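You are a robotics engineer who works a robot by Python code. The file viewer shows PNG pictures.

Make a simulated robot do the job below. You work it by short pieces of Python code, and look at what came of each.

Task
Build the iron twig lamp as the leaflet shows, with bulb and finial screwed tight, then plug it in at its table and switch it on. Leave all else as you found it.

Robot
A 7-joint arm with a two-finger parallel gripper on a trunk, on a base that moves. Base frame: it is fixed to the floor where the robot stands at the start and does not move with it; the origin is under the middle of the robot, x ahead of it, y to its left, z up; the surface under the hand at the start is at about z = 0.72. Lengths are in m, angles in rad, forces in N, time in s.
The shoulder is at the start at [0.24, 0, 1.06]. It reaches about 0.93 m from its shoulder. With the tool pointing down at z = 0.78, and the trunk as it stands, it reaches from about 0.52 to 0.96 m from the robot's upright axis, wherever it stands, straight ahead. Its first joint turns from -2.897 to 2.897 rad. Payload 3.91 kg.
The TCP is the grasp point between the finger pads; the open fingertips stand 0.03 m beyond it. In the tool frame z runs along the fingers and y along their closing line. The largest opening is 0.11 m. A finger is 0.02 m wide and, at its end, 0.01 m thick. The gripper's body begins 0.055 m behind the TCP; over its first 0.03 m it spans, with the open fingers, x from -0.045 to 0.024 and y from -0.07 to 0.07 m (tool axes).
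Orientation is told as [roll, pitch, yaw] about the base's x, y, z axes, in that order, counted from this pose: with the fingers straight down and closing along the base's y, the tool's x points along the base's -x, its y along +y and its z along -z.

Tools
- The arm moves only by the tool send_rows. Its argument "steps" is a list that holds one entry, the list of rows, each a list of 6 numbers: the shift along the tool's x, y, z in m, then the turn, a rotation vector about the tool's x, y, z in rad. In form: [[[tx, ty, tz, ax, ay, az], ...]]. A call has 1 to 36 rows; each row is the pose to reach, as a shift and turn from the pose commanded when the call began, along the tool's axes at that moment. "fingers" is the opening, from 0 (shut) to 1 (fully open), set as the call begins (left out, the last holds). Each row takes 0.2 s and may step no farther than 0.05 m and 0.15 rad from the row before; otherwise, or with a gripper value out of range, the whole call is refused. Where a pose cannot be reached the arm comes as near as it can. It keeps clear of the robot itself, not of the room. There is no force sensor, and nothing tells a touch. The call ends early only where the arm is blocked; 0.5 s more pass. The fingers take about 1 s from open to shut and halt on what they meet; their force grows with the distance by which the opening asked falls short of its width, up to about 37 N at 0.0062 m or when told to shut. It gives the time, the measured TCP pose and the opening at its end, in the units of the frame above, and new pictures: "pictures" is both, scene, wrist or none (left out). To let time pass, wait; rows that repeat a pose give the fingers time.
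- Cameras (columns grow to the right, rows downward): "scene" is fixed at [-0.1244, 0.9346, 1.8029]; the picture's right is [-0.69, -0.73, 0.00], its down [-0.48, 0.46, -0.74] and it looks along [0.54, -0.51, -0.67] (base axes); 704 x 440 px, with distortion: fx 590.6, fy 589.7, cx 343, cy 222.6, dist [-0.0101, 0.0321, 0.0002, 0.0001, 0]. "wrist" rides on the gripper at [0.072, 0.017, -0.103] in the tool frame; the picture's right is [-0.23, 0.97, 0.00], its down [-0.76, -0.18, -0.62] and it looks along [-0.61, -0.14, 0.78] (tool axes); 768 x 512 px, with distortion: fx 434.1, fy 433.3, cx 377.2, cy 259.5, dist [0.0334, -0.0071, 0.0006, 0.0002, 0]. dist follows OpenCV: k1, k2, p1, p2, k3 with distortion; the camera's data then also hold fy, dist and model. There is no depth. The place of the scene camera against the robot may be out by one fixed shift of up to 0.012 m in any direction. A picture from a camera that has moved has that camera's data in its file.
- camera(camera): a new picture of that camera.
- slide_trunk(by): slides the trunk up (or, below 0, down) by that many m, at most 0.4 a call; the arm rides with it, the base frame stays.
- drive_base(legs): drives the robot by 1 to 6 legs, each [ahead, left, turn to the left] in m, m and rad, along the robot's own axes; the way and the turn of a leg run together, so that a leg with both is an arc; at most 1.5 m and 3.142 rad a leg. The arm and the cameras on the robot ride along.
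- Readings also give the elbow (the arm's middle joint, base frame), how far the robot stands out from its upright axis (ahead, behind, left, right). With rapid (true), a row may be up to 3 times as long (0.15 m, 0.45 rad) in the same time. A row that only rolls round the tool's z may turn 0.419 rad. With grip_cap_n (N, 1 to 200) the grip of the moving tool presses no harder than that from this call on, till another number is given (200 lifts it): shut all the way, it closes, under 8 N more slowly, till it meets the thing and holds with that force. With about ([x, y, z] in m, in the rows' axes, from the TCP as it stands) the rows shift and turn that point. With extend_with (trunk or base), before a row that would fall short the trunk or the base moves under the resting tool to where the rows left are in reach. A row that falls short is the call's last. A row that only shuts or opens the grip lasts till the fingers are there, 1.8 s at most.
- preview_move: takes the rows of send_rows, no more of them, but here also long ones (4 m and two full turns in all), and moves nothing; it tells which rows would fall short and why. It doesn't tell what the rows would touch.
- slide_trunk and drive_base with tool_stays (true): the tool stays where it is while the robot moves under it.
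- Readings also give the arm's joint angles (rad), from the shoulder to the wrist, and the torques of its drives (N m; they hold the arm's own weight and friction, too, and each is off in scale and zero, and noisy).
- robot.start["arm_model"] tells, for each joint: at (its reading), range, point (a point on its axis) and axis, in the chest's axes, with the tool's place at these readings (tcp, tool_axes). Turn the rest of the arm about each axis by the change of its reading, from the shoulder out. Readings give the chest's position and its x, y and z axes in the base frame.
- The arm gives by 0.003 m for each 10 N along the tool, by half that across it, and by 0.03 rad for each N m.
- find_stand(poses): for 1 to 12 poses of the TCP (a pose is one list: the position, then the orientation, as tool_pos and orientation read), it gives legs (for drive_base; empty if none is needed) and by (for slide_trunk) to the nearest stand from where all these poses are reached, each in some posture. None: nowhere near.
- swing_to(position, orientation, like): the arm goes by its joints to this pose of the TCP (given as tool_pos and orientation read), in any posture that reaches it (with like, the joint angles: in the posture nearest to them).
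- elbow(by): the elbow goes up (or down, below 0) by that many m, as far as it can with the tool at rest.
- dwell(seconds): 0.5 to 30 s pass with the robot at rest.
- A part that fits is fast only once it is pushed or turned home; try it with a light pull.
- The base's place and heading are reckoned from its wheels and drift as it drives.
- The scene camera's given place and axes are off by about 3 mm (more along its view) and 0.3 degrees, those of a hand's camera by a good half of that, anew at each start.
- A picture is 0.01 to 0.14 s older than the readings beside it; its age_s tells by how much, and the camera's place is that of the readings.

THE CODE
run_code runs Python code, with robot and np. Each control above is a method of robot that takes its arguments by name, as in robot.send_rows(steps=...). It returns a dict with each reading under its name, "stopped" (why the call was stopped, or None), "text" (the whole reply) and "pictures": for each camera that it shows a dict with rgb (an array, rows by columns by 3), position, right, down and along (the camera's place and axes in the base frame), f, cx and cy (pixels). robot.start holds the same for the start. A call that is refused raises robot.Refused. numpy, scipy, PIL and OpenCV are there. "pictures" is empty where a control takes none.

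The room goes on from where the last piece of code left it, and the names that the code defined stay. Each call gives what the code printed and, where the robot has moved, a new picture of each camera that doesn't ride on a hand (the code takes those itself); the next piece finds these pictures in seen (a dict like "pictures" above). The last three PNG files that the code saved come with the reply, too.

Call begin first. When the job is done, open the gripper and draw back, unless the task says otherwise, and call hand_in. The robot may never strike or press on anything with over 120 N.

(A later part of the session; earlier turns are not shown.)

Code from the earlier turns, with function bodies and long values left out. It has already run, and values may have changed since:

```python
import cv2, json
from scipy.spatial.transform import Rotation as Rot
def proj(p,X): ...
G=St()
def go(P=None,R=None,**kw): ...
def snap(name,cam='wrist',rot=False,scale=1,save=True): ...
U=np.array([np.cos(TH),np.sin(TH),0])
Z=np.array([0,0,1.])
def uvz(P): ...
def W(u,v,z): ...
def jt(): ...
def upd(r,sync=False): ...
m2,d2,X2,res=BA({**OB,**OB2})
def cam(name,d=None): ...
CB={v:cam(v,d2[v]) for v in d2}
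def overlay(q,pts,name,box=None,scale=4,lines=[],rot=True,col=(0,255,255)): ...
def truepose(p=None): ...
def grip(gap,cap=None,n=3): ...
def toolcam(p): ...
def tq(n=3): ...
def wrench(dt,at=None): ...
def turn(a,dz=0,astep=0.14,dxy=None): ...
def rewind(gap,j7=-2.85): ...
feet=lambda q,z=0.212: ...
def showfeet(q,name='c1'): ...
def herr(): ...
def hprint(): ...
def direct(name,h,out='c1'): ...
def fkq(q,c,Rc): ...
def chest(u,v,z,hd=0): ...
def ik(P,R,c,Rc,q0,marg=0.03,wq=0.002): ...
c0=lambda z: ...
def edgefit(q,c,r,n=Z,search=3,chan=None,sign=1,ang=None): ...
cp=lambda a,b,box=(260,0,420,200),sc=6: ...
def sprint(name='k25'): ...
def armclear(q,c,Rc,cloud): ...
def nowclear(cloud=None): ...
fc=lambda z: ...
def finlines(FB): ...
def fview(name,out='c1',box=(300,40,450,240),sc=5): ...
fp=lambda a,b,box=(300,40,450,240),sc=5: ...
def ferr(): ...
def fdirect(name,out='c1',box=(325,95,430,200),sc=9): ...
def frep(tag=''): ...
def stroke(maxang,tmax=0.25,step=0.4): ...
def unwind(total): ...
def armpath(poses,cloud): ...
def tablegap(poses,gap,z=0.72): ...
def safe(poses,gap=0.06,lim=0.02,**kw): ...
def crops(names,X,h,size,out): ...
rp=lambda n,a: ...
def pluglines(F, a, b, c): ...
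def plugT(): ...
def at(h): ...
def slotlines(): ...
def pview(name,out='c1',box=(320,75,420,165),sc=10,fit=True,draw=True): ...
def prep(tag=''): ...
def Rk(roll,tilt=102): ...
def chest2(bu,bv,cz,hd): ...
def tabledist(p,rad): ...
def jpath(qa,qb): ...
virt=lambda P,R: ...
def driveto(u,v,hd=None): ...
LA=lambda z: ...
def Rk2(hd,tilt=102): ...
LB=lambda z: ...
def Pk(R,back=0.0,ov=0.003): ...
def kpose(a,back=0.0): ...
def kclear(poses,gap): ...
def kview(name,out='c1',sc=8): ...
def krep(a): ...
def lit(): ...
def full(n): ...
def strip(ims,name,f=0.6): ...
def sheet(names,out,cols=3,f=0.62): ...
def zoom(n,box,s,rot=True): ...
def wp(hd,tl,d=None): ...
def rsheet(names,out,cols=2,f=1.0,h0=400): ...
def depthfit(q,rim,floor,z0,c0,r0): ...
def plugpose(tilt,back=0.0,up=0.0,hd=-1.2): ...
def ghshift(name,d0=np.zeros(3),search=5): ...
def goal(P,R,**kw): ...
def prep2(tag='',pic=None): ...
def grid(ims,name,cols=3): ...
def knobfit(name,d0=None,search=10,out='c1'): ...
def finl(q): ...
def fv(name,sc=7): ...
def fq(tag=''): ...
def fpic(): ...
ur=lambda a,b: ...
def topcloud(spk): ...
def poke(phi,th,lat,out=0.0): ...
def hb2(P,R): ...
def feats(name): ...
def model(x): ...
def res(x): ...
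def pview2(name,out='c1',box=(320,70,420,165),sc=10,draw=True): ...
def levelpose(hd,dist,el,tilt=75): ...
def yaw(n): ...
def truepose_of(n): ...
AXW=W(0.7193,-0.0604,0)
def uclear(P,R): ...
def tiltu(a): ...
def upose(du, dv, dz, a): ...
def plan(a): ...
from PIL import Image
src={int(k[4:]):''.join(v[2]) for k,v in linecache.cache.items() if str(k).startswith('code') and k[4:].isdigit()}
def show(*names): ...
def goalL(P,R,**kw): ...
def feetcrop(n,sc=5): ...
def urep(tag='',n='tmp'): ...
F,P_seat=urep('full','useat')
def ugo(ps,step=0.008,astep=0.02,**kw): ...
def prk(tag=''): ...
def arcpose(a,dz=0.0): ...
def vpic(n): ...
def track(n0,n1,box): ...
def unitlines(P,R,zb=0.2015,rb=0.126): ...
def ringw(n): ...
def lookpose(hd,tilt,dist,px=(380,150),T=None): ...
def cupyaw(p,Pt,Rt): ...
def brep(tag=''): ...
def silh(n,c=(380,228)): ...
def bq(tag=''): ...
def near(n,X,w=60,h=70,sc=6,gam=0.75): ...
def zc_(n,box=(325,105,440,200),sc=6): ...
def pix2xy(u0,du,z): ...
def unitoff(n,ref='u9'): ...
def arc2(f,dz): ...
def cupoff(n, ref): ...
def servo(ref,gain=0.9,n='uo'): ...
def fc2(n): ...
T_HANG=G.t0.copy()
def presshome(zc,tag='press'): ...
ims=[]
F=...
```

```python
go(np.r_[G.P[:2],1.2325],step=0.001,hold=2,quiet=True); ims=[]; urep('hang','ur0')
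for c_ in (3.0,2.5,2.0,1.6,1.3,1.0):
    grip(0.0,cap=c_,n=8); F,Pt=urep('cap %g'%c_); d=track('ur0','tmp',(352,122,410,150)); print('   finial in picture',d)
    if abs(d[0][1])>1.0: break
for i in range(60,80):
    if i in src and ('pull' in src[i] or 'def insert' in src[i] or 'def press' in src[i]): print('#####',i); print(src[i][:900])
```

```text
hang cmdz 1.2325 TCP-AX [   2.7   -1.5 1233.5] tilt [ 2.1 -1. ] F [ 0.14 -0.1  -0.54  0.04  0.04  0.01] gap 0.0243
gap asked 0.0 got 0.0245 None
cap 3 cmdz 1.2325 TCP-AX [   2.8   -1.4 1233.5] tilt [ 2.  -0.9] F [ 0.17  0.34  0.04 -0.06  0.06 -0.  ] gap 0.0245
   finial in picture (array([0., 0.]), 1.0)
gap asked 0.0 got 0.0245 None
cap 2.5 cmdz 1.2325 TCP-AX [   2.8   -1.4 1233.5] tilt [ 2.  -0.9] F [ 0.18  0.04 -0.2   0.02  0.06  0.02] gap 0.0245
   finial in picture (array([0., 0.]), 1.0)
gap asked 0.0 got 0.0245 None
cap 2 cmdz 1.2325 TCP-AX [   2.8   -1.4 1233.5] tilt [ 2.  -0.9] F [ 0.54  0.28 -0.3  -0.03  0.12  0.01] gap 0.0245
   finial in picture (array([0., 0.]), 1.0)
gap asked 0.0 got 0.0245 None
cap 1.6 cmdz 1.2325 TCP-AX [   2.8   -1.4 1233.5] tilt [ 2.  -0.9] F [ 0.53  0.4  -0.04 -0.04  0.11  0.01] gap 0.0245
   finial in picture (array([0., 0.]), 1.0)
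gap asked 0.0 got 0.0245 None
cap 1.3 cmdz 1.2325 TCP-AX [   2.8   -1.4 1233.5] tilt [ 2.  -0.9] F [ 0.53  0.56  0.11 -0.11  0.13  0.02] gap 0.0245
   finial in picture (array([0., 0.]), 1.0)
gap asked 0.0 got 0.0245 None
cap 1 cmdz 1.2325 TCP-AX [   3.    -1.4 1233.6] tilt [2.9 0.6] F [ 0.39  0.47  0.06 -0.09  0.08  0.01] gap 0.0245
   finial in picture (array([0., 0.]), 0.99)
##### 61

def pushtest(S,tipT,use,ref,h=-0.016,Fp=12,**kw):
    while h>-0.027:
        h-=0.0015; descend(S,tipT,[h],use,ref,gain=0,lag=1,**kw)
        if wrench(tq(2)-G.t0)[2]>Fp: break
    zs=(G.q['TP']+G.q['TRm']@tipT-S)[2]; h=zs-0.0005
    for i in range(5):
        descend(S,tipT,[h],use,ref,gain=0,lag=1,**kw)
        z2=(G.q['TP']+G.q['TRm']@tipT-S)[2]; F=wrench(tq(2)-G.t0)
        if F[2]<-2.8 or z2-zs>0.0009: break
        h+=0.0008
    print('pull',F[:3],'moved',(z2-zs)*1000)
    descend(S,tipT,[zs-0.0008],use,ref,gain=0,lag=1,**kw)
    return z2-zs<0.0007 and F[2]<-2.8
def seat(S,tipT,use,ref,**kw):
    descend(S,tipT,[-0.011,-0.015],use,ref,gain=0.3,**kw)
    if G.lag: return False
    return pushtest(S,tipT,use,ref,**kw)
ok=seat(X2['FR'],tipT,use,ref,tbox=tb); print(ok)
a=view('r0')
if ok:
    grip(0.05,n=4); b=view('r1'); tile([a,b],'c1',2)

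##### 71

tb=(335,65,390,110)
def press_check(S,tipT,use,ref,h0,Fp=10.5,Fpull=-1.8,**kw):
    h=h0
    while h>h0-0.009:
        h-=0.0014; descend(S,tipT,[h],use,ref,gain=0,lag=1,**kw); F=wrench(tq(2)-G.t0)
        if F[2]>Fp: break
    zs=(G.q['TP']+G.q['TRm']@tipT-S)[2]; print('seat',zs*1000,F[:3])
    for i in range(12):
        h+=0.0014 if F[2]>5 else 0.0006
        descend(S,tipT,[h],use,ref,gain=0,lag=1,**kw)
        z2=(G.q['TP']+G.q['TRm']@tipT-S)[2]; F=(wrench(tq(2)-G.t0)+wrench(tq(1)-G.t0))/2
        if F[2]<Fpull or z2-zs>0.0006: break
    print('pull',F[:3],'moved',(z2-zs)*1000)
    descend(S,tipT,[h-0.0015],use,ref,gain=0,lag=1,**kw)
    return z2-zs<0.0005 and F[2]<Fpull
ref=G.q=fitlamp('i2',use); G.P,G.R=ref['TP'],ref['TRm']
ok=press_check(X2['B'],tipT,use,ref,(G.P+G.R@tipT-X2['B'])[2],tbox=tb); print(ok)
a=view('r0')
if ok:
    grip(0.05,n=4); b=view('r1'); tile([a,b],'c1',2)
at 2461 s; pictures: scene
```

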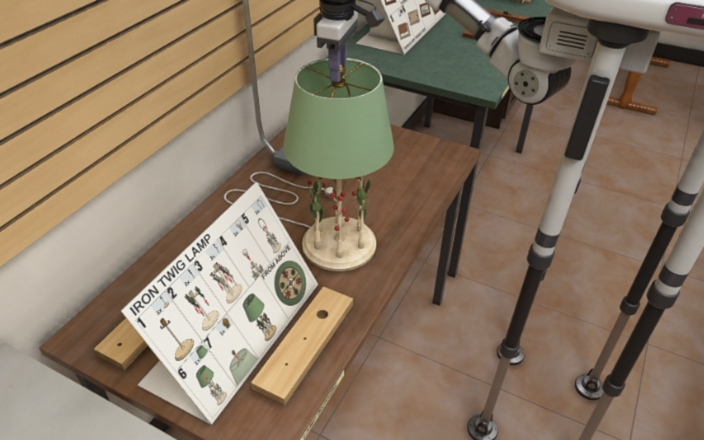

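```python
grip(0.0,cap=200,n=4)
def zq():
    F=wrench(tq(3)-T_HANG); Pt,Rt=truepose(); return F[2],Pt[2]
def cycle(zpress,z0,step=0.00025,n=12,stop=-1.7):
    go(np.r_[G.P[:2],zpress],step=0.001,hold=2,quiet=True); fp,zs=zq()
    go(np.r_[G.P[:2],z0],step=0.002,hold=1,quiet=True); out=[]
    for i in range(n):
        f,z=zq(); out.append((round(f,1),round((z-zs)*1000,1)))
        if f<stop or (z-zs>0.0011 and f>-0.6 and f<0.8): break
        go(G.P+Z*step,hold=1,quiet=True)
    print('press %.1f N at z %.4f:'%(fp,zs),out); return out
for k in range(3):
    cycle(1.2262,1.2308+0.00013*k,step=0.0003+0.0001*k)
    grip(0.028,n=3); go(np.r_[G.P[:2],1.2312+0.0004*k],hold=2,quiet=True); grip(0.0,n=4)
```

```text
gap asked 0.0 got 0.0235 None
press 13.5 N at z 1.2316: [(np.float64(3.4), np.float64(0.4)), (np.float64(3.0), np.float64(0.5)), (np.float64(-1.0), np.float64(0.6)), (np.float64(-0.3), np.float64(0.6)), (np.float64(-0.1), np.float64(0.6)), (np.float64(-0.1), np.float64(0.6)), (np.float64(-0.4), np.float64(1.9))]
gap asked 0.028 got 0.0283 None
gap asked 0.0 got 0.0237 None
press 17.1 N at z 1.2322: [(np.float64(4.0), np.float64(0.1)), (np.float64(3.6), np.float64(0.3)), (np.float64(3.8), np.float64(0.3)), (np.float64(3.8), np.float64(0.3)), (np.float64(0.0), np.float64(1.9))]
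gap asked 0.028 got 0.0284 None
gap asked 0.0 got 0.0237 None
press 16.4 N at z 1.2325: [(np.float64(3.2), np.float64(-0.9)), (np.float64(3.9), np.float64(-0.9)), (np.float64(0.2), np.float64(1.3))]
gap asked 0.028 got 0.0284 None
gap asked 0.0 got 0.0236 None
at 2505 s; pictures: scene
```

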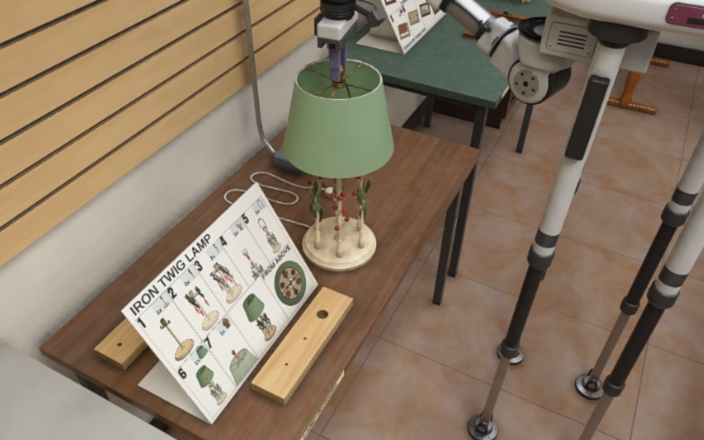

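```python
def tqd(n=3):
    out=[]
    for i in range(n): upd(robot.dwell(seconds=0.5)); out.append(G.r['joint torques'])
    return np.mean(out,0)
def trunkpull(n=10,step=0.0003,stop=-2.0):
    tot=0; out=[]; snap('tp0',save=False)
    for i in range(n):
        f=wrench(tqd(3)-T_HANG)[2]; snap('tmp',save=False); d=track('tp0','tmp',(340,8,430,24))[0]
        out.append((float(round(f,1)),G.r['chest position'][2],G.r['tool_pos'][2],d.tolist()))
        print(out[-1])
        if f<stop: break
        upd(robot.slide_trunk(by=step)); tot+=step
    return tot
go(np.r_[G.P[:2],1.2255],step=0.001,hold=2,quiet=True); print(zq())
go(np.r_[G.P[:2],1.2305],step=0.002,hold=1,quiet=True); print(zq())
try:
    tot=trunkpull()
except robot.Refused as e: print('refused',e); tot=0
print(tot)
```

```text
(np.float64(20.77), np.float64(1.2334934592803388))
(np.float64(7.45), np.float64(1.2331845062332216))
(7.2, 1.1702, 1.2339, [0.12, 0.0])
(15.1, 1.1703, 1.2329, [0.12, 0.12])
(14.7, 1.1703, 1.2329, [0.12, 0.25])
(15.1, 1.1703, 1.2329, [0.12, 0.38])
(14.9, 1.1703, 1.2329, [0.12, 0.38])
(14.6, 1.1703, 1.2329, [0.12, 0.38])
(14.8, 1.1703, 1.2329, [0.12, 0.5])
(14.6, 1.1703, 1.2329, [0.12, 0.5])
(14.7, 1.1703, 1.2329, [0.12, 0.5])
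(14.6, 1.1703, 1.2329, [0.12, 0.62])
0.0029999999999999996
at 2530 s; pictures: scene
```

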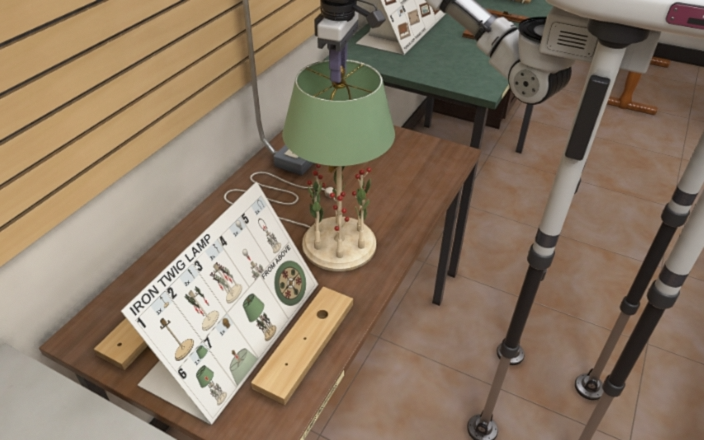

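```python
for i in range(6):
    go(G.P+Z*0.0012,hold=1,quiet=True); f,z=zq(); snap('tmp',save=False); print(round(f,1),round(z,4),round(G.P[2],4),G.r['chest position'][2],ringw('tmp'))
    if f<4.5: break
snap('tq0',rot=True,scale=1.2);
```

```text
12.6 1.2327 1.2349 1.1703 384
7.2 1.2327 1.2361 1.1702 394
-0.3 1.2342 1.2373 1.1713 396
at 2534 s; pictures: scene, tq0.png
```

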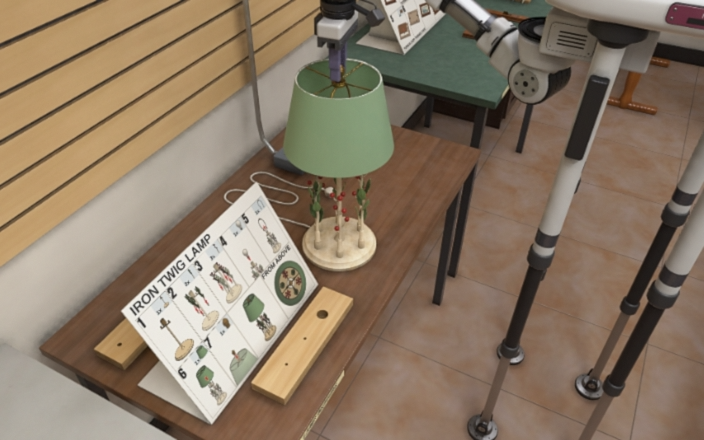

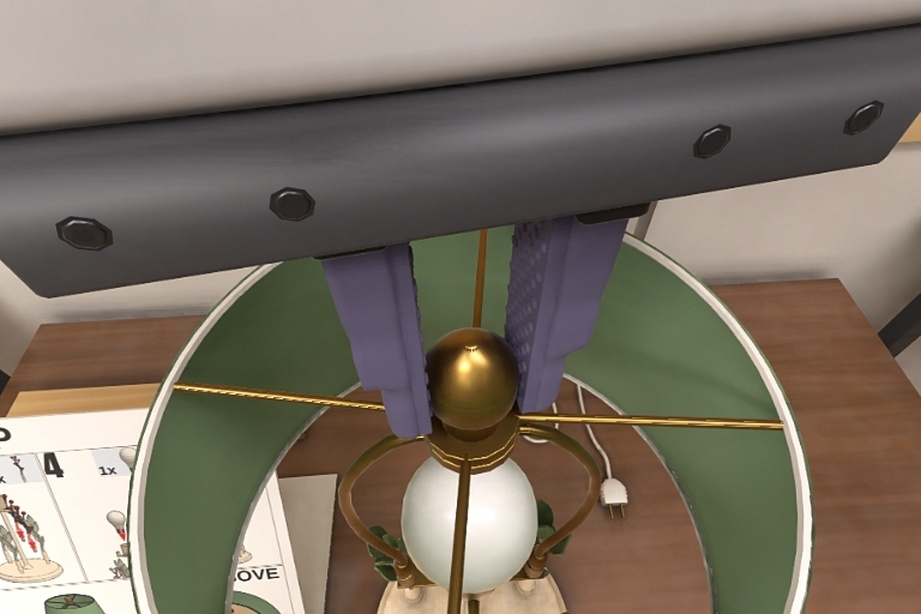

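```python
Pt,Rt=truepose(); G.P=np.r_[G.P[:2],Pt[2]-0.0012]; print(uvz(G.P-Pt)*1000,Rot.from_matrix(G.R@Rt.T).as_rotvec())
def lq(tag=''):
    F=wrench(tq(3)-T_HANG); p=snap('tmp',save=False); Pt,Rt=truepose(p); l=track('lq0','tmp',(340,8,430,24))[0]
    print(tag,'F',F,'TCP',(uvz(Pt+G.loff-AXW)*1000).round(1),'lamp px',l,'hub',track('lq0','tmp',(352,122,410,150))[0],'foot',track('lq0','tmp',(428,44,446,62))[0]); return F
snap('lq0',save=False)
for i in range(6):
    go(G.P-Z*0.0012,hold=1,quiet=True); f,z=zq(); print(round(f,1),round(z,4))
    if f>12: break
for i in range(6):
    go(G.P+Z*0.001,hold=1,quiet=True); f,z=zq(); print(round(f,1),round(z,4))
    if f<5: break
snap('lq0',save=False); F0=lq('rest'); Pl=G.P.copy()
for du in (0.0006,0.0012,0.0018,0.0024):
    go(Pl+U*du,hold=1,quiet=True); F=lq('du %.1f'%(du*1000))
    if abs(F[0]-F0[0])>2: break
go(Pl,hold=1,quiet=True); lq('back');
```

```text
[-2.1144  3.3314 -1.2   ] [ 0.0003 -0.0034 -0.0012]
0.3 1.233
0.2 1.233
6.2 1.2334
9.1 1.2333
11.7 1.2342
15.0 1.2341
12.1 1.2332
9.6 1.2325
7.1 1.2326
6.0 1.2326
6.8 1.2326
3.4 1.2327
rest F [ 0.46  0.9   4.02 -0.06  0.11  0.03] TCP [   1.8   -0.9 1233.2] lamp px [0. 0.] hub [0. 0.] foot [0. 0.]
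du 0.6 F [-0.04  0.53  3.7   0.12  0.08  0.04] TCP [   2.5   -0.8 1233.5] lamp px [ 0.   -0.12] hub [0. 0.] foot [0.5 0. ]
du 1.2 F [ 0.33  1.56  3.88 -0.18  0.27  0.01] TCP [   3.4   -1.2 1234.9] lamp px [ 0.   -0.62] hub [ 0.   -0.12] foot [ 0.75 -0.12]
du 1.8 F [ 0.2   1.07  3.63 -0.01  0.25  0.01] TCP [   3.4   -1.2 1234.9] lamp px [ 0.12 -1.  ] hub [ 0.   -0.12] foot [ 0.75 -0.25]
du 2.4 F [ 0.33  1.43  3.39 -0.09  0.29  0.04] TCP [   4.5   -2.  1233.7] lamp px [ 0.25 -2.38] hub [ 0.   -0.38] foot [ 1.12 -1.62]
back F [ 0.4   0.09 -0.46  0.09 -0.07  0.03] TCP [   1.9   -2.3 1234.8] lamp px [ 0.25 -1.62] hub [ 0.   -0.38] foot [ 0.25 -1.75]
at 2561 s; pictures: scene
```

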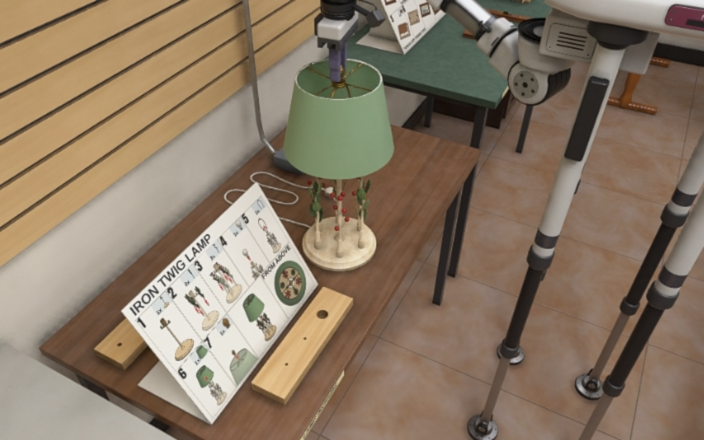

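```python
ims=[]; snap('lq0',save=False)
for i in range(14):
    go(G.P-Z*0.0015,hold=1,quiet=True); F=wrench(tq(2)-T_HANG); snap('tmp',save=False); Pt,Rt=truepose()
    print(F[:3],round(Pt[2],4),'hub',track('lq0','tmp',(352,122,410,150))[0]); 
    if i%2==0: ims.append(fc2('tmp'))
    if F[2]>28: break
ims.append(fc2('tmp')); zs=Pt[2]
for i in range(20):
    go(G.P+Z*(0.002 if F[2]>12 else 0.0005),hold=1,quiet=True); F=wrench(tq(3)-T_HANG); Pt,Rt=truepose(); print('up',F[:3],round(Pt[2],4))
    if F[2]<-1.6 or Pt[2]>1.2345 and abs(F[2])<1: break
snap('tmp',save=False); ims.append(fc2('tmp')); grid(ims,'c1',2)
```

```text
[0.09 0.39 2.55] 1.2342 hub [0. 0.]
[0.73 1.29 8.65] 1.2328 hub [0.   0.12]
[ 0.58  1.7  11.72] 1.2326 hub [0.   0.25]
[ 1.1   1.51 17.19] 1.2341 hub [0.   0.38]
[ 0.92  2.54 20.42] 1.234 hub [-0.12  0.5 ]
[ 1.41  2.08 25.94] 1.2341 hub [-0.25  0.62]
[ 1.49  1.95 28.64] 1.2341 hub [-0.25  0.62]
up [ 1.17  3.11 23.39] 1.2341
up [ 1.23  2.6  17.26] 1.2341
up [ 0.68  1.9  12.29] 1.2342
up [0.66 1.98 7.27] 1.2343
up [-0.29  0.9   6.99] 1.2329
up [-0.36  0.51  3.58] 1.2331
up [-0.06  0.97  4.  ] 1.2336
up [-0.63 -0.29 -0.17] 1.2338
up [-0.08  0.4   0.02] 1.2338
up [-0.23  0.52 -0.19] 1.2338
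up [0.04 0.91 0.41] 1.2351
at 2585 s; pictures: scene, c1.png
```

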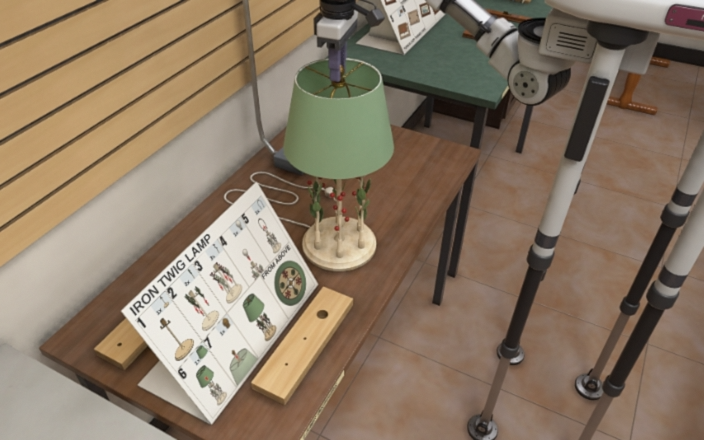

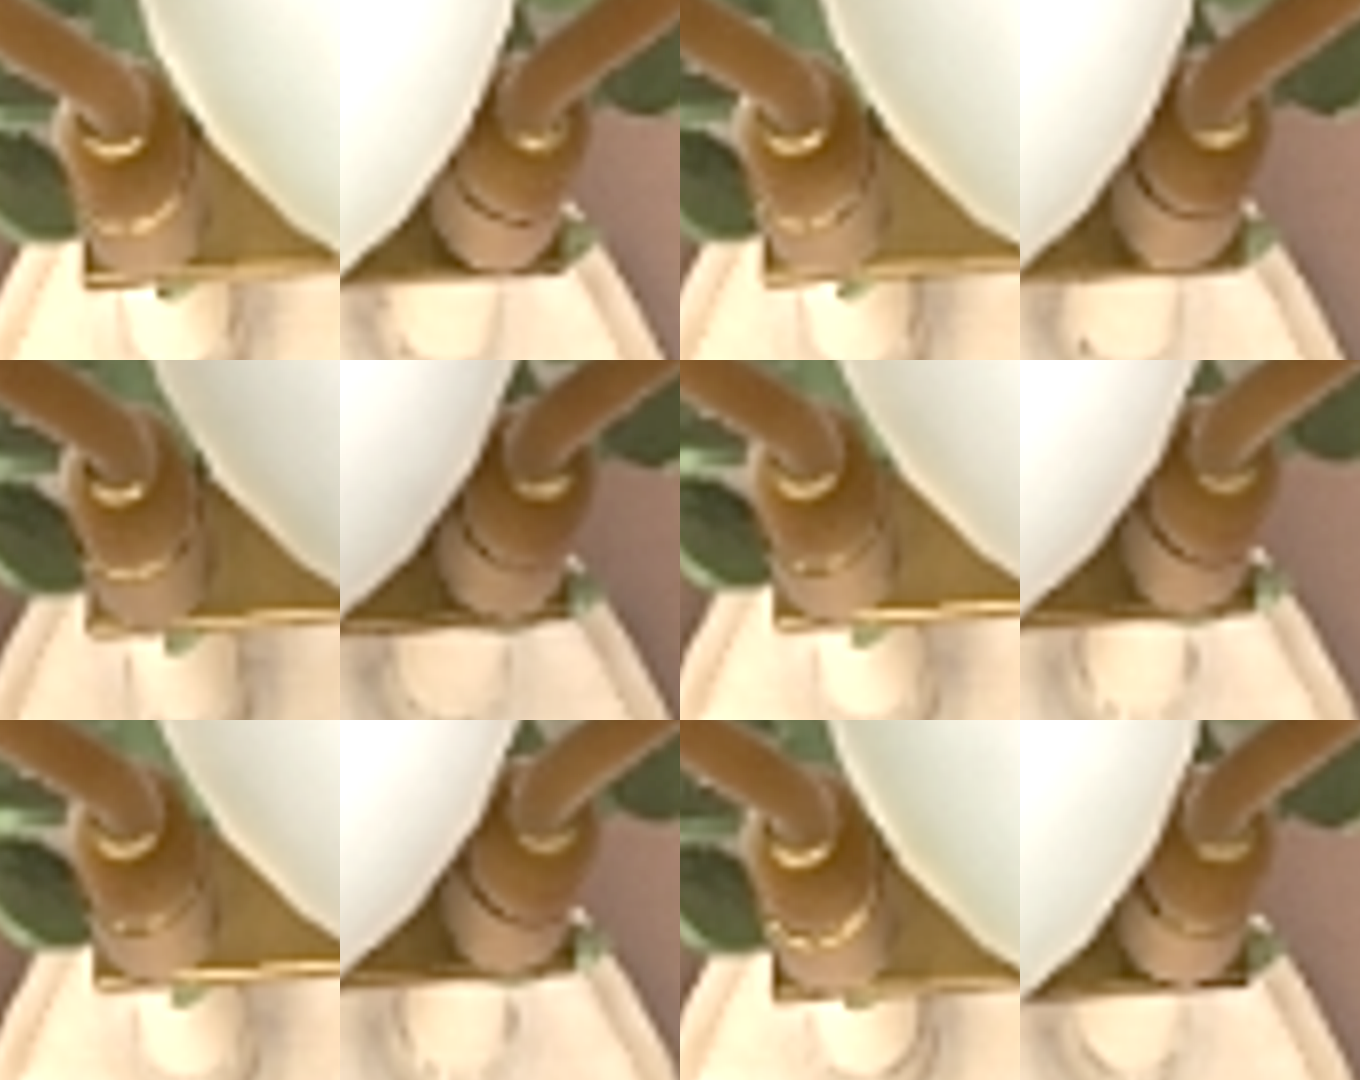

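```python
def fz(n=3): return float(wrench(tq(n)-T_HANG)[2])
def press_to(Fp,step=0.0012,n=10):
    for i in range(n):
        go(G.P-Z*step,hold=1,quiet=True); f=fz(2)
        if f>Fp: break
    return f
def pull_seq(n=14):
    out=[]; f=fz(3); out.append(round(f,1)); zc=None
    for i in range(n):
        go(G.P+Z*(0.0012 if f>9 else 0.0005),hold=1,quiet=True); f=fz(3); out.append(round(f,1))
        if f<-1.3: out.append(round(fz(5),1)); break
        if f<1.0:
            if zc is None: zc=G.P[2]
            if G.P[2]-zc>0.0014: break
    return out
for cp in (4,7,10):
    f=press_to(12); 
    while fz(1)>6: go(G.P+Z*0.001,hold=1,quiet=True)
    grip(0.028,n=3); grip(0.0,cap=cp,n=6)
    for i in range(3): go(G.P-Z*0.0012,hold=1,quiet=True)
    f2=fz(3); grip(0.0,cap=200,n=3); print('cap',cp,'pressed %.1f'%f,'slip level %.1f'%f2,pull_seq(),'z %.4f'%truepose()[0][2])
```

```text
gap asked 0.028 got 0.0284 None
gap asked 0.0 got 0.0241 None
gap asked 0.0 got 0.0237 None
cap 4 pressed 15.3 slip level 9.9 [9.2, 7.2, 7.1, 4.2, 3.9, 4.0, -0.1, -0.0, -0.2, 0.1] z 1.2343
gap asked 0.028 got 0.0285 None
gap asked 0.0 got 0.0242 None
gap asked 0.0 got 0.0234 None
cap 7 pressed 12.8 slip level 11.9 [11.9, 9.4, 6.5, 3.5, 4.0, 0.9, -0.0, -0.4, -0.2] z 1.2333
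gap asked 0.028 got 0.0287 None
gap asked 0.0 got 0.024 None
gap asked 0.0 got 0.0236 None
cap 10 pressed 12.7 slip level 11.2 [11.6, 9.3, 3.7, 4.0, 3.4, -0.3, -0.0, -0.0, 0.1] z 1.2309
at 2672 s; pictures: scene
```

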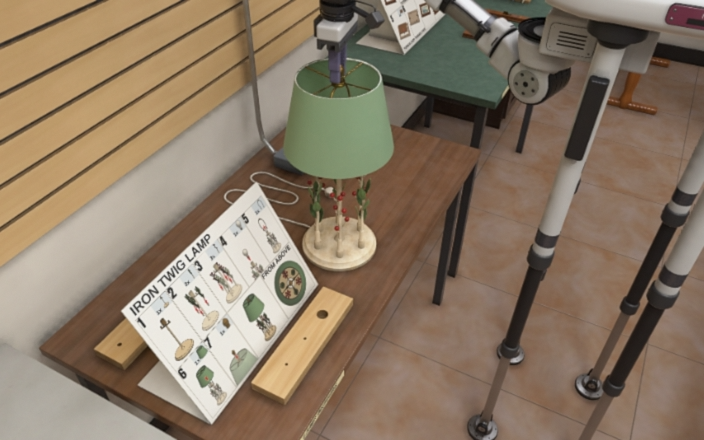

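```python
def hubpx(ref): snap('tmp',save=False); return track(ref,'tmp',(352,122,410,150))[0]
f=press_to(12)
while fz(1)>6: go(G.P+Z*0.001,hold=1,quiet=True)
for cp in (1.0,2.0):
    grip(0.030,n=3); go(np.r_[G.P[:2],G.P[2]+(1.2345-truepose()[0][2])],hold=2,quiet=True); f0=fz(4)
    grip(0.0,cap=cp,n=10); snap('hp_',save=False); print('cap',cp,'open level %.1f'%f0,'grip %.1f'%fz(3))
    for i in range(3):
        go(G.P-Z*0.0012,hold=1,quiet=True); print('  down %.1f'%(fz(3)-f0),hubpx('hp_'))
    for i in range(5):
        go(G.P+Z*0.0012,hold=1,quiet=True); print('  up %.1f'%(fz(3)-f0),hubpx('hp_'),'z %.4f'%truepose()[0][2])
    grip(0.0,cap=200,n=3); f=press_to(12)
    while fz(1)>6: go(G.P+Z*0.001,hold=1,quiet=True)
```

```text
gap asked 0.03 got 0.0304 None
gap asked 0.0 got 0.0249 None
cap 1.0 open level 3.1 grip 2.3
  down 2.7 [0.   0.38]
  down 2.6 [0.   0.88]
  down 3.3 [0.   3.12]
  up 0.6 [0.25 3.  ] z 1.2306
  up -3.0 [0.25 1.38] z 1.2334
  up -3.1 [ 0.12 -0.12] z 1.2341
  up -3.2 [ 0.25 -1.5 ] z 1.2352
  up -3.0 [ 0.25 -2.88] z 1.2369
gap asked 0.0 got 0.0236 None
gap asked 0.03 got 0.0307 None
gap asked 0.0 got 0.0245 None
cap 2.0 open level 2.9 grip 3.1
  down 3.4 [0.   0.12]
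  down 4.9 [0. 1.]
  down 4.8 [0.12 2.75]
  up 0.9 [0.25 2.5 ] z 1.2321
  up -2.7 [0.25 2.38] z 1.2338
  up -3.6 [0.25 2.5 ] z 1.2345
  up -2.6 [0.25 2.38] z 1.2362
  up -3.1 [0.25 2.38] z 1.2365
gap asked 0.0 got 0.0235 None
at 2744 s; pictures: scene
```

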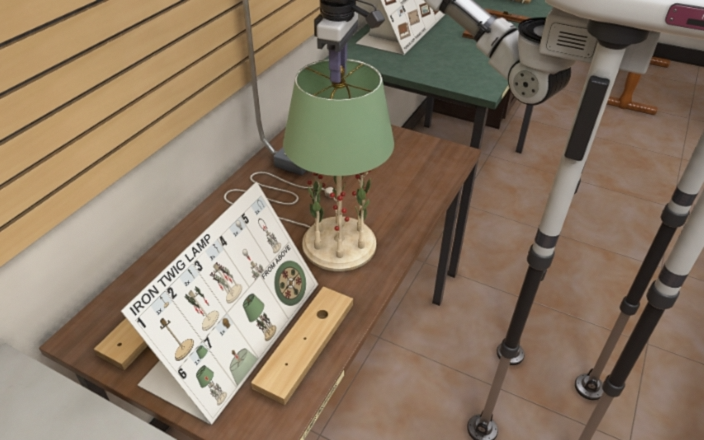

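```python
grip(0.032,n=3); a=fv('fa0'); print(G.loff)
Pt,Rt=truepose(); go(G.P+(AXW+Z*1.2325-(Pt+G.loff))*np.array([0,0,1]),hold=2,quiet=True); b=fv('fa1')
Image.fromarray(np.hstack([a,b])).save('c1.png'); jt()
```

```text
gap asked 0.032 got 0.0326 None
fa0 TCP-ST [ 2.9 -2.  29. ] tilt [ 1.  -1.3]
[-0.0018 -0.0074  0.0005]
fa1 TCP-ST [ 2.9 -2.  29. ] tilt [ 1.  -1.2]
q [ 0.311  1.955 -1.18   1.721  2.028 -1.869  1.414] elbow uvz [ 0.6949 -0.3975  1.3158] roll room [1.571, -4.363]
at 2746 s; pictures: scene, c1.png
```

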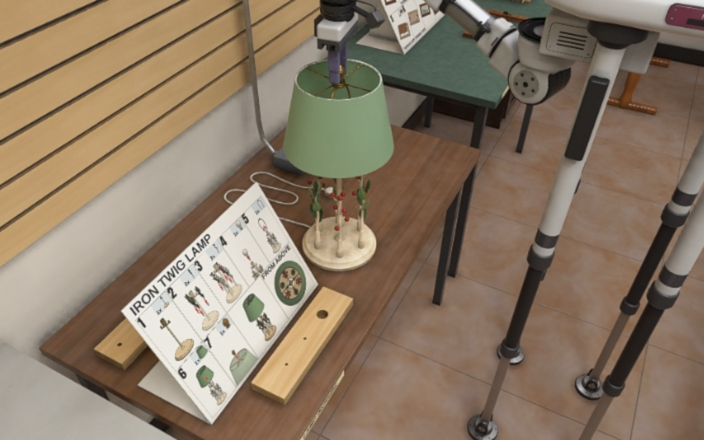

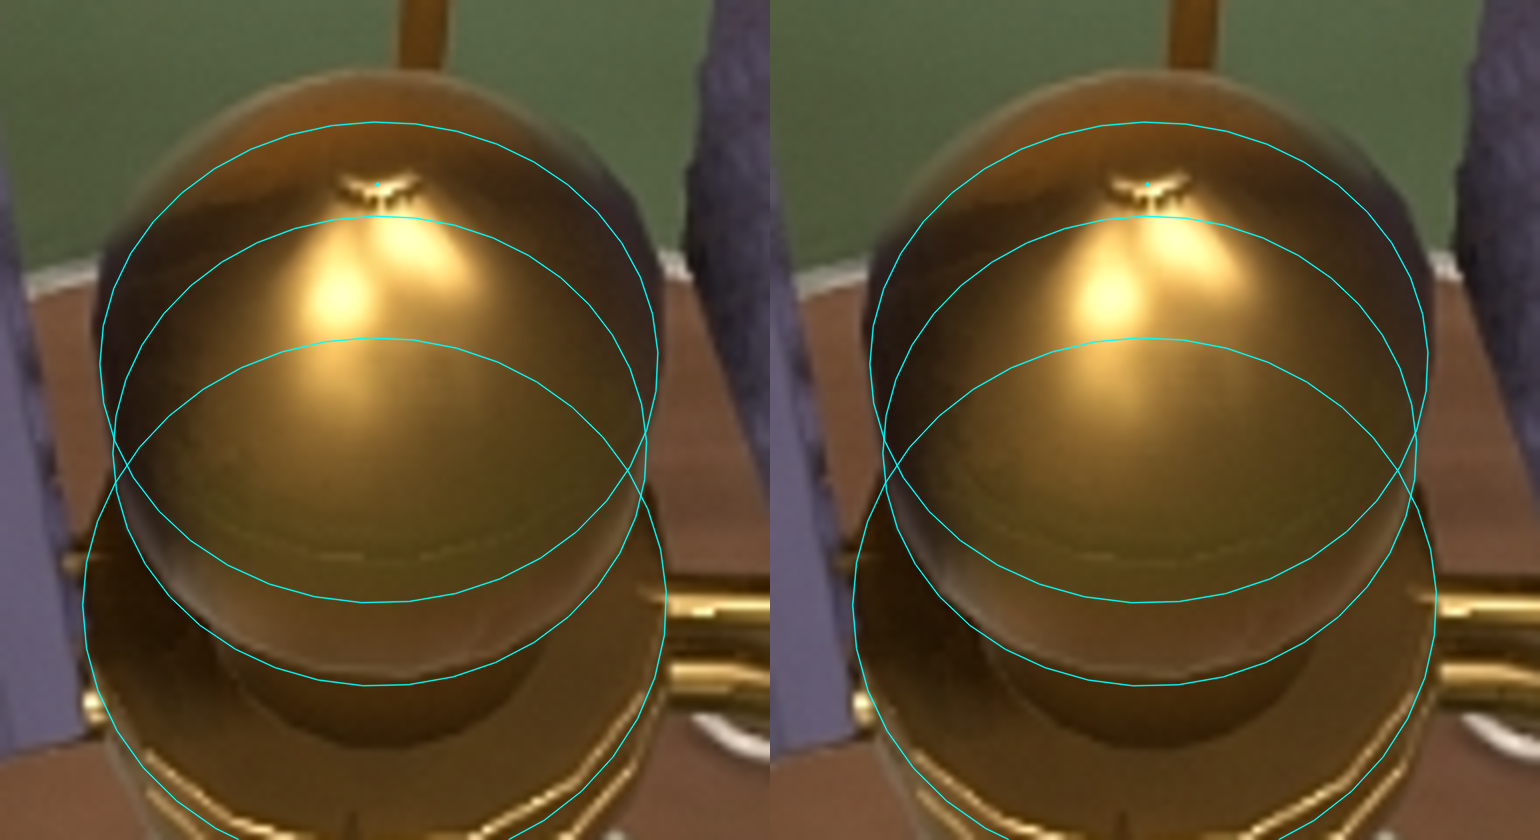

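```python
go(G.P+W(-0.0014,0.002,0.0005),hold=2,quiet=True); G.t0=tq(4); snap('fb_open',save=False); print(track('useat','fb_open',(352,122,410,150)))
grip(0.0,cap=200,n=6); G.ang=0.0; ims=[]; FN=[]
def fstep(a,tag=''):
    if a: turn(a); G.ang+=a
    t=tq(2); F=wrench(t-G.t0); n='fb%d'%len(FN); FN.append(n); p=snap(n,save=False); Pt,Rt=truepose(p); lagr=Rot.from_matrix(G.R@Rt.T).as_rotvec()[2]
    print(n,'ang %.3f'%G.ang,'j7 %.3f'%G.r['joint angles'][6],'t7 %.3f'%(t[6]-G.t0[6]),'lag %.4f'%lagr,'F',F[:3],'gap',G.r['finger_gap'],'z %.4f'%Pt[2]); return t[6]-G.t0[6]
def fcrop(n,box=(345,125,420,175),sc=7):
    I=overlay(toolcam(G.pics[n]),[],None,box=box,scale=sc).astype(float); g=cv2.GaussianBlur(I,(0,0),2); I=np.clip(g+2.2*(g-cv2.GaussianBlur(I,(0,0),14)),0,255)
    I=(255*np.clip(I/150.,0,1)**0.8).astype(np.uint8).copy(); cv2.putText(I,n,(4,16),0,0.6,(255,0,0),2); return I
fstep(0)
for a in (0.01,0.01,0.01,0.05,0.05,0.05,0.05,0.05):
    if fstep(a)>0.7: break
grid([fcrop(n) for n in FN],'c1',3)
```

```text
(array([-2.62,  1.25]), 0.97)
gap asked 0.0 got 0.0233 None
fb0 ang 0.000 j7 1.410 t7 0.005 lag 0.0022 F [-0.25 -1.2  -0.78] gap 0.0233 z 1.2325
fb1 ang 0.010 j7 1.412 t7 0.265 lag -0.0053 F [-0.42 -1.14 -0.42] gap 0.0233 z 1.2329
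fb2 ang 0.020 j7 1.419 t7 0.360 lag -0.0074 F [-0.11 -0.75 -0.53] gap 0.0233 z 1.2317
fb3 ang 0.030 j7 1.428 t7 0.405 lag -0.0098 F [-0.41 -1.39 -0.73] gap 0.0233 z 1.2326
fb4 ang 0.080 j7 1.473 t7 0.345 lag -0.0117 F [-0.15 -0.35 -0.  ] gap 0.0233 z 1.2328
fb5 ang 0.130 j7 1.524 t7 0.305 lag -0.0066 F [-0.66 -1.33 -0.87] gap 0.0233 z 1.2331
fb6 ang 0.180 j7 1.569 t7 0.245 lag -0.0096 F [-0.59 -2.14 -0.78] gap 0.0233 z 1.2317
fb7 ang 0.230 j7 1.618 t7 0.210 lag -0.0079 F [-0.95 -1.08 -0.3 ] gap 0.0237 z 1.2324
fb8 ang 0.280 j7 1.660 t7 0.280 lag -0.0118 F [-1.32 -1.78 -0.67] gap 0.0237 z 1.2326
at 2759 s; pictures: scene, c1.png
```

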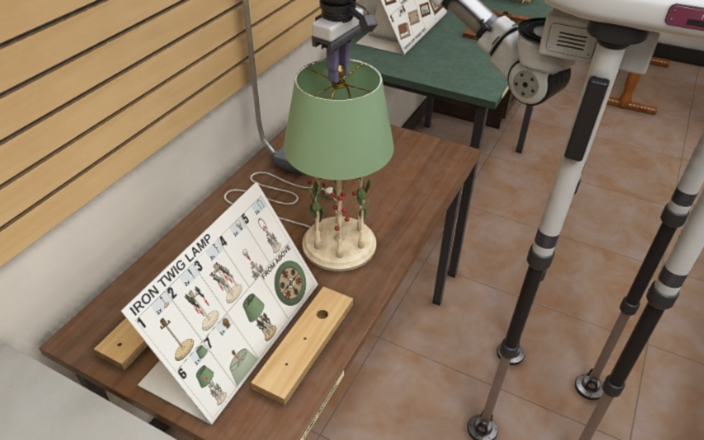

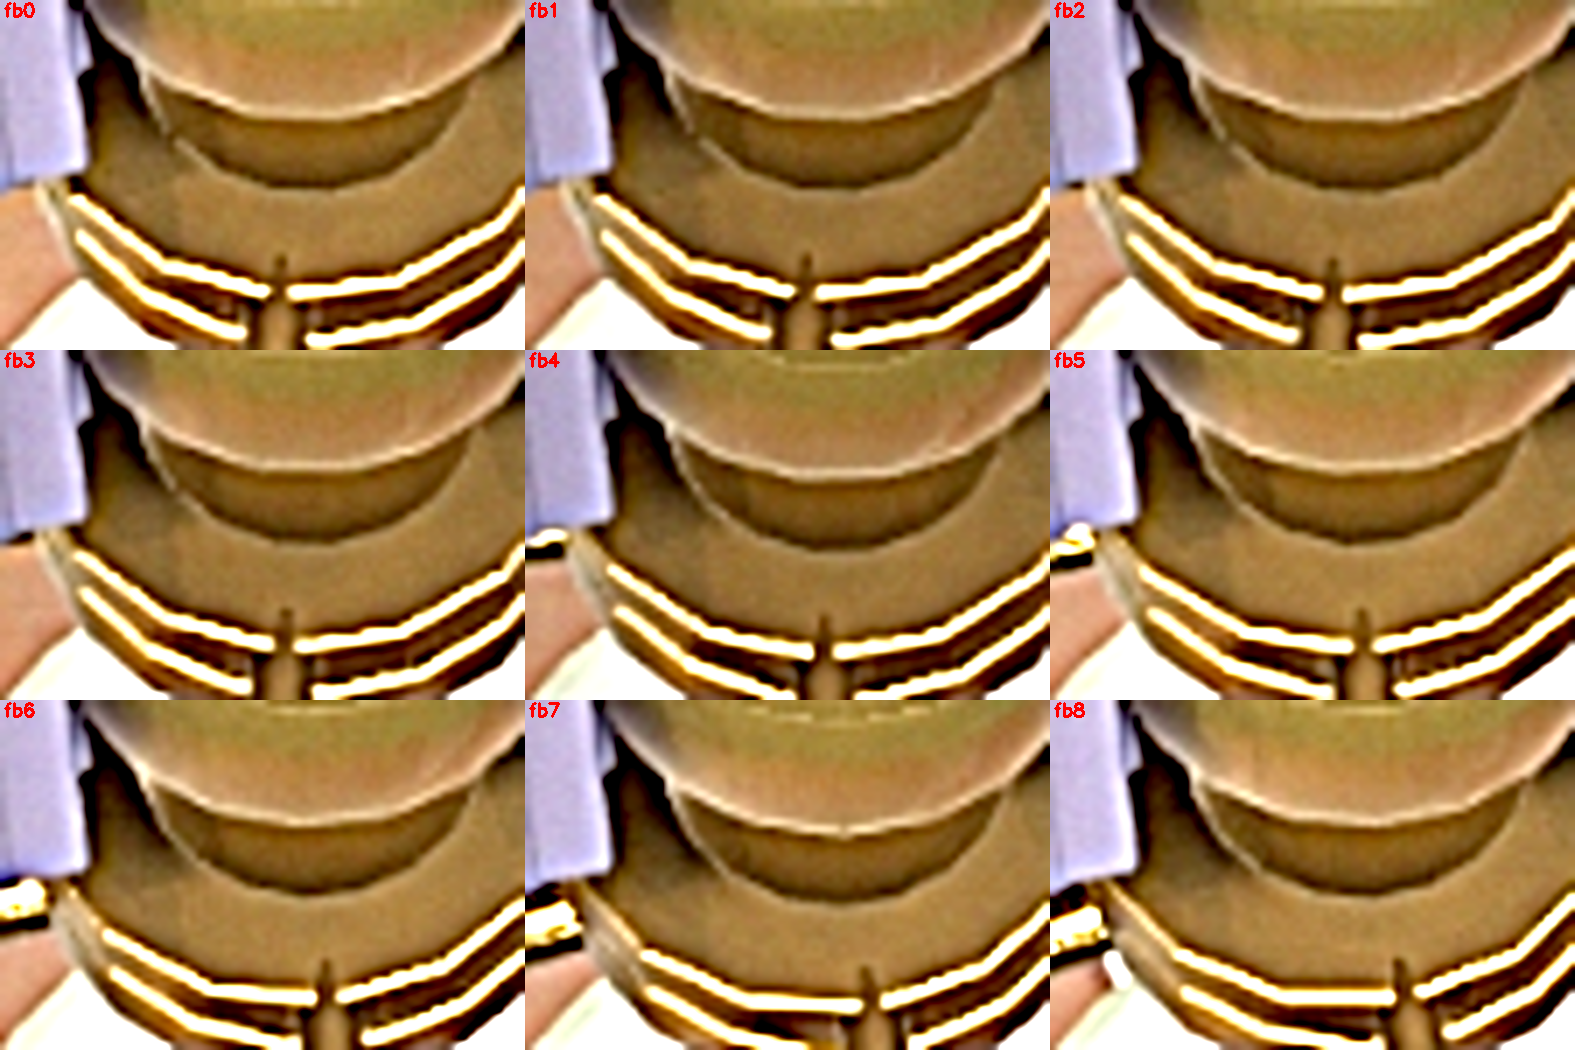

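```python
def footz(n,k,w=16,h=26,sc=12):
    q=CB[n] if n in CB else cam(n); u=proj(q,[X2[k]])[0].round().astype(int)
    I=overlay(q,[],None,box=(u[0]-w,max(u[1]-h,0),u[0]+w,max(u[1]-h,0)+2*h),scale=sc); I=(255*np.clip(I/170.,0,1)**0.75).astype(np.uint8).copy(); cv2.putText(I,n+k,(4,16),0,0.6,(255,0,0),2); return I
grid([footz(n,k) for n in ('lv0','lv1','w13','w3') for k in ('cL','cR')],'c1',4)
sheet(['hp0','hp1','hp2','hg0','hg2','hg4'],'c2',cols=3,f=0.68)
```

```text
at 2759 s; pictures: c1.png, c2.png
```

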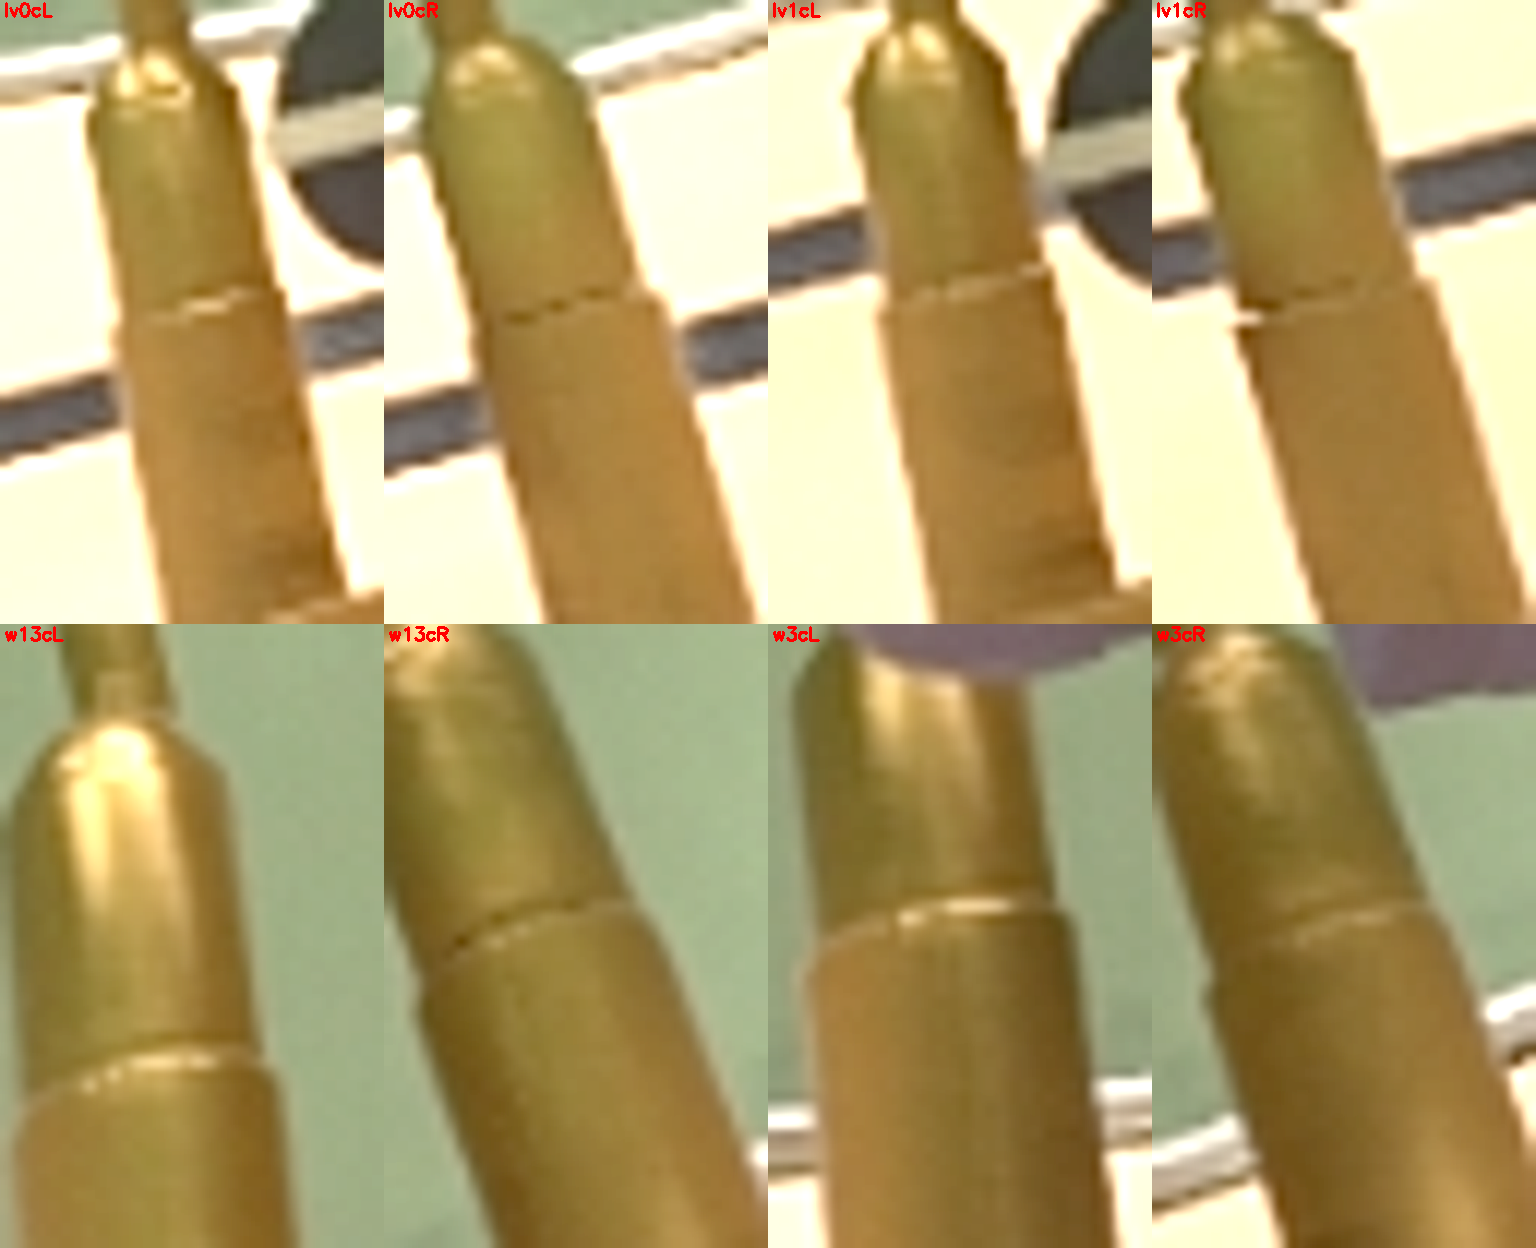

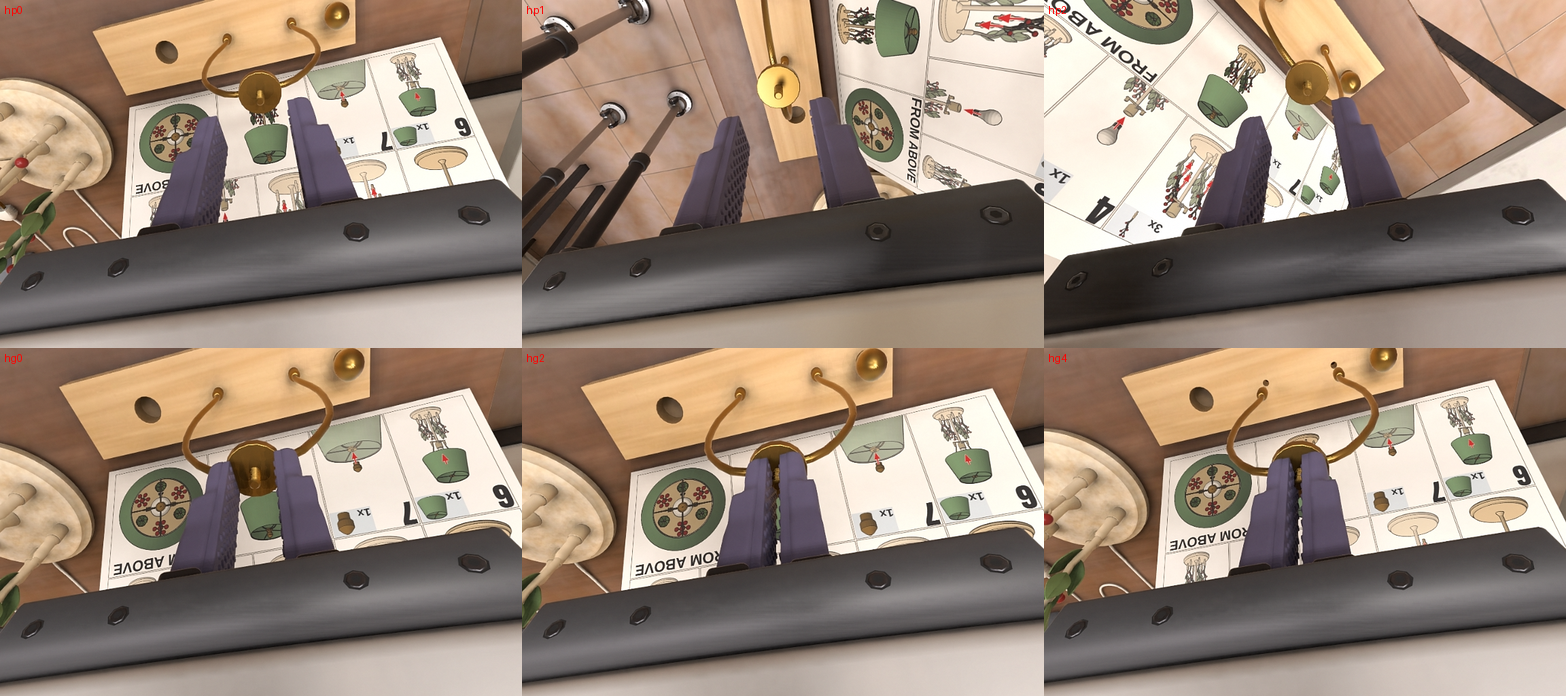

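```python
FN0=len(FN); lo=0
for i in range(26):
    t7=fstep(-0.11)
    lo=lo+1 if abs(t7)<0.12 else 0
    if lo>=3: break
grid([fcrop(n) for n in FN[-9:]],'c1',3)
```

```text
fb9 ang 0.170 j7 1.578 t7 -0.360 lag 0.0057 F [0.39 1.17 0.09] gap 0.0237 z 1.2315
fb10 ang 0.060 j7 1.471 t7 -0.250 lag 0.0041 F [-0.6  -0.37 -0.21] gap 0.0237 z 1.2320
fb11 ang -0.050 j7 1.370 t7 -0.230 lag 0.0016 F [-0.57 -1.78 -0.6 ] gap 0.0235 z 1.2329
fb12 ang -0.160 j7 1.272 t7 -0.330 lag 0.0066 F [ 0.64  0.21 -0.06] gap 0.0235 z 1.2325
fb13 ang -0.270 j7 1.171 t7 -0.275 lag 0.0085 F [1.74 1.28 0.64] gap 0.0237 z 1.2322
fb14 ang -0.380 j7 1.059 t7 -0.240 lag 0.0039 F [1.78 1.3  0.85] gap 0.0237 z 1.2325
fb15 ang -0.490 j7 0.958 t7 -0.320 lag 0.0083 F [ 1.08 -0.05 -0.27] gap 0.0237 z 1.2325
fb16 ang -0.600 j7 0.833 t7 -0.200 lag 0.0073 F [ 0.77 -0.14 -0.24] gap 0.0233 z 1.2329
fb17 ang -0.710 j7 0.730 t7 -0.245 lag 0.0054 F [1.66 1.61 0.46] gap 0.0234 z 1.2324
fb18 ang -0.820 j7 0.632 t7 -0.365 lag 0.0093 F [1.96 1.79 0.78] gap 0.0234 z 1.2333
fb19 ang -0.930 j7 0.511 t7 -0.270 lag 0.0089 F [2.18 1.78 1.16] gap 0.0234 z 1.2330
fb20 ang -1.040 j7 0.407 t7 -0.230 lag 0.0054 F [1.63 1.36 0.39] gap 0.0237 z 1.2323
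fb21 ang -1.150 j7 0.291 t7 -0.330 lag 0.0056 F [1.71 1.24 0.7 ] gap 0.0237 z 1.2325
fb22 ang -1.260 j7 0.188 t7 -0.245 lag 0.0039 F [1.74 2.28 0.72] gap 0.0232 z 1.2314
fb23 ang -1.370 j7 0.059 t7 -0.185 lag 0.0044 F [1.15 0.48 0.34] gap 0.0236 z 1.2321
fb24 ang -1.480 j7 -0.044 t7 -0.305 lag 0.0052 F [0.61 1.11 0.47] gap 0.0236 z 1.2326
fb25 ang -1.590 j7 -0.143 t7 -0.260 lag 0.0100 F [1.15 0.36 0.26] gap 0.0233 z 1.2331
fb26 ang -1.700 j7 -0.260 t7 -0.195 lag 0.0058 F [1.8  1.65 0.85] gap 0.0235 z 1.2332
fb27 ang -1.810 j7 -0.360 t7 -0.315 lag 0.0065 F [1.44 1.42 0.58] gap 0.0235 z 1.2333
fb28 ang -1.920 j7 -0.478 t7 -0.265 lag 0.0070 F [1.4  0.43 0.25] gap 0.0236 z 1.2326
fb29 ang -2.030 j7 -0.581 t7 -0.230 lag 0.0046 F [1.58 1.45 0.53] gap 0.0235 z 1.2332
fb30 ang -2.140 j7 -0.710 t7 -0.310 lag 0.0079 F [ 0.6  -0.13  0.16] gap 0.0235 z 1.2322
fb31 ang -2.250 j7 -0.810 t7 -0.265 lag 0.0089 F [ 1.1   0.28 -0.22] gap 0.0236 z 1.2329
fb32 ang -2.360 j7 -0.920 t7 -0.220 lag 0.0045 F [1.31 0.79 0.59] gap 0.0235 z 1.2329
fb33 ang -2.470 j7 -1.026 t7 -0.335 lag 0.0100 F [1.36 1.21 0.93] gap 0.0235 z 1.2333
fb34 ang -2.580 j7 -1.127 t7 -0.245 lag 0.0092 F [1.01 0.01 0.04] gap 0.0236 z 1.2330
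at 2789 s; pictures: scene, c1.png
```

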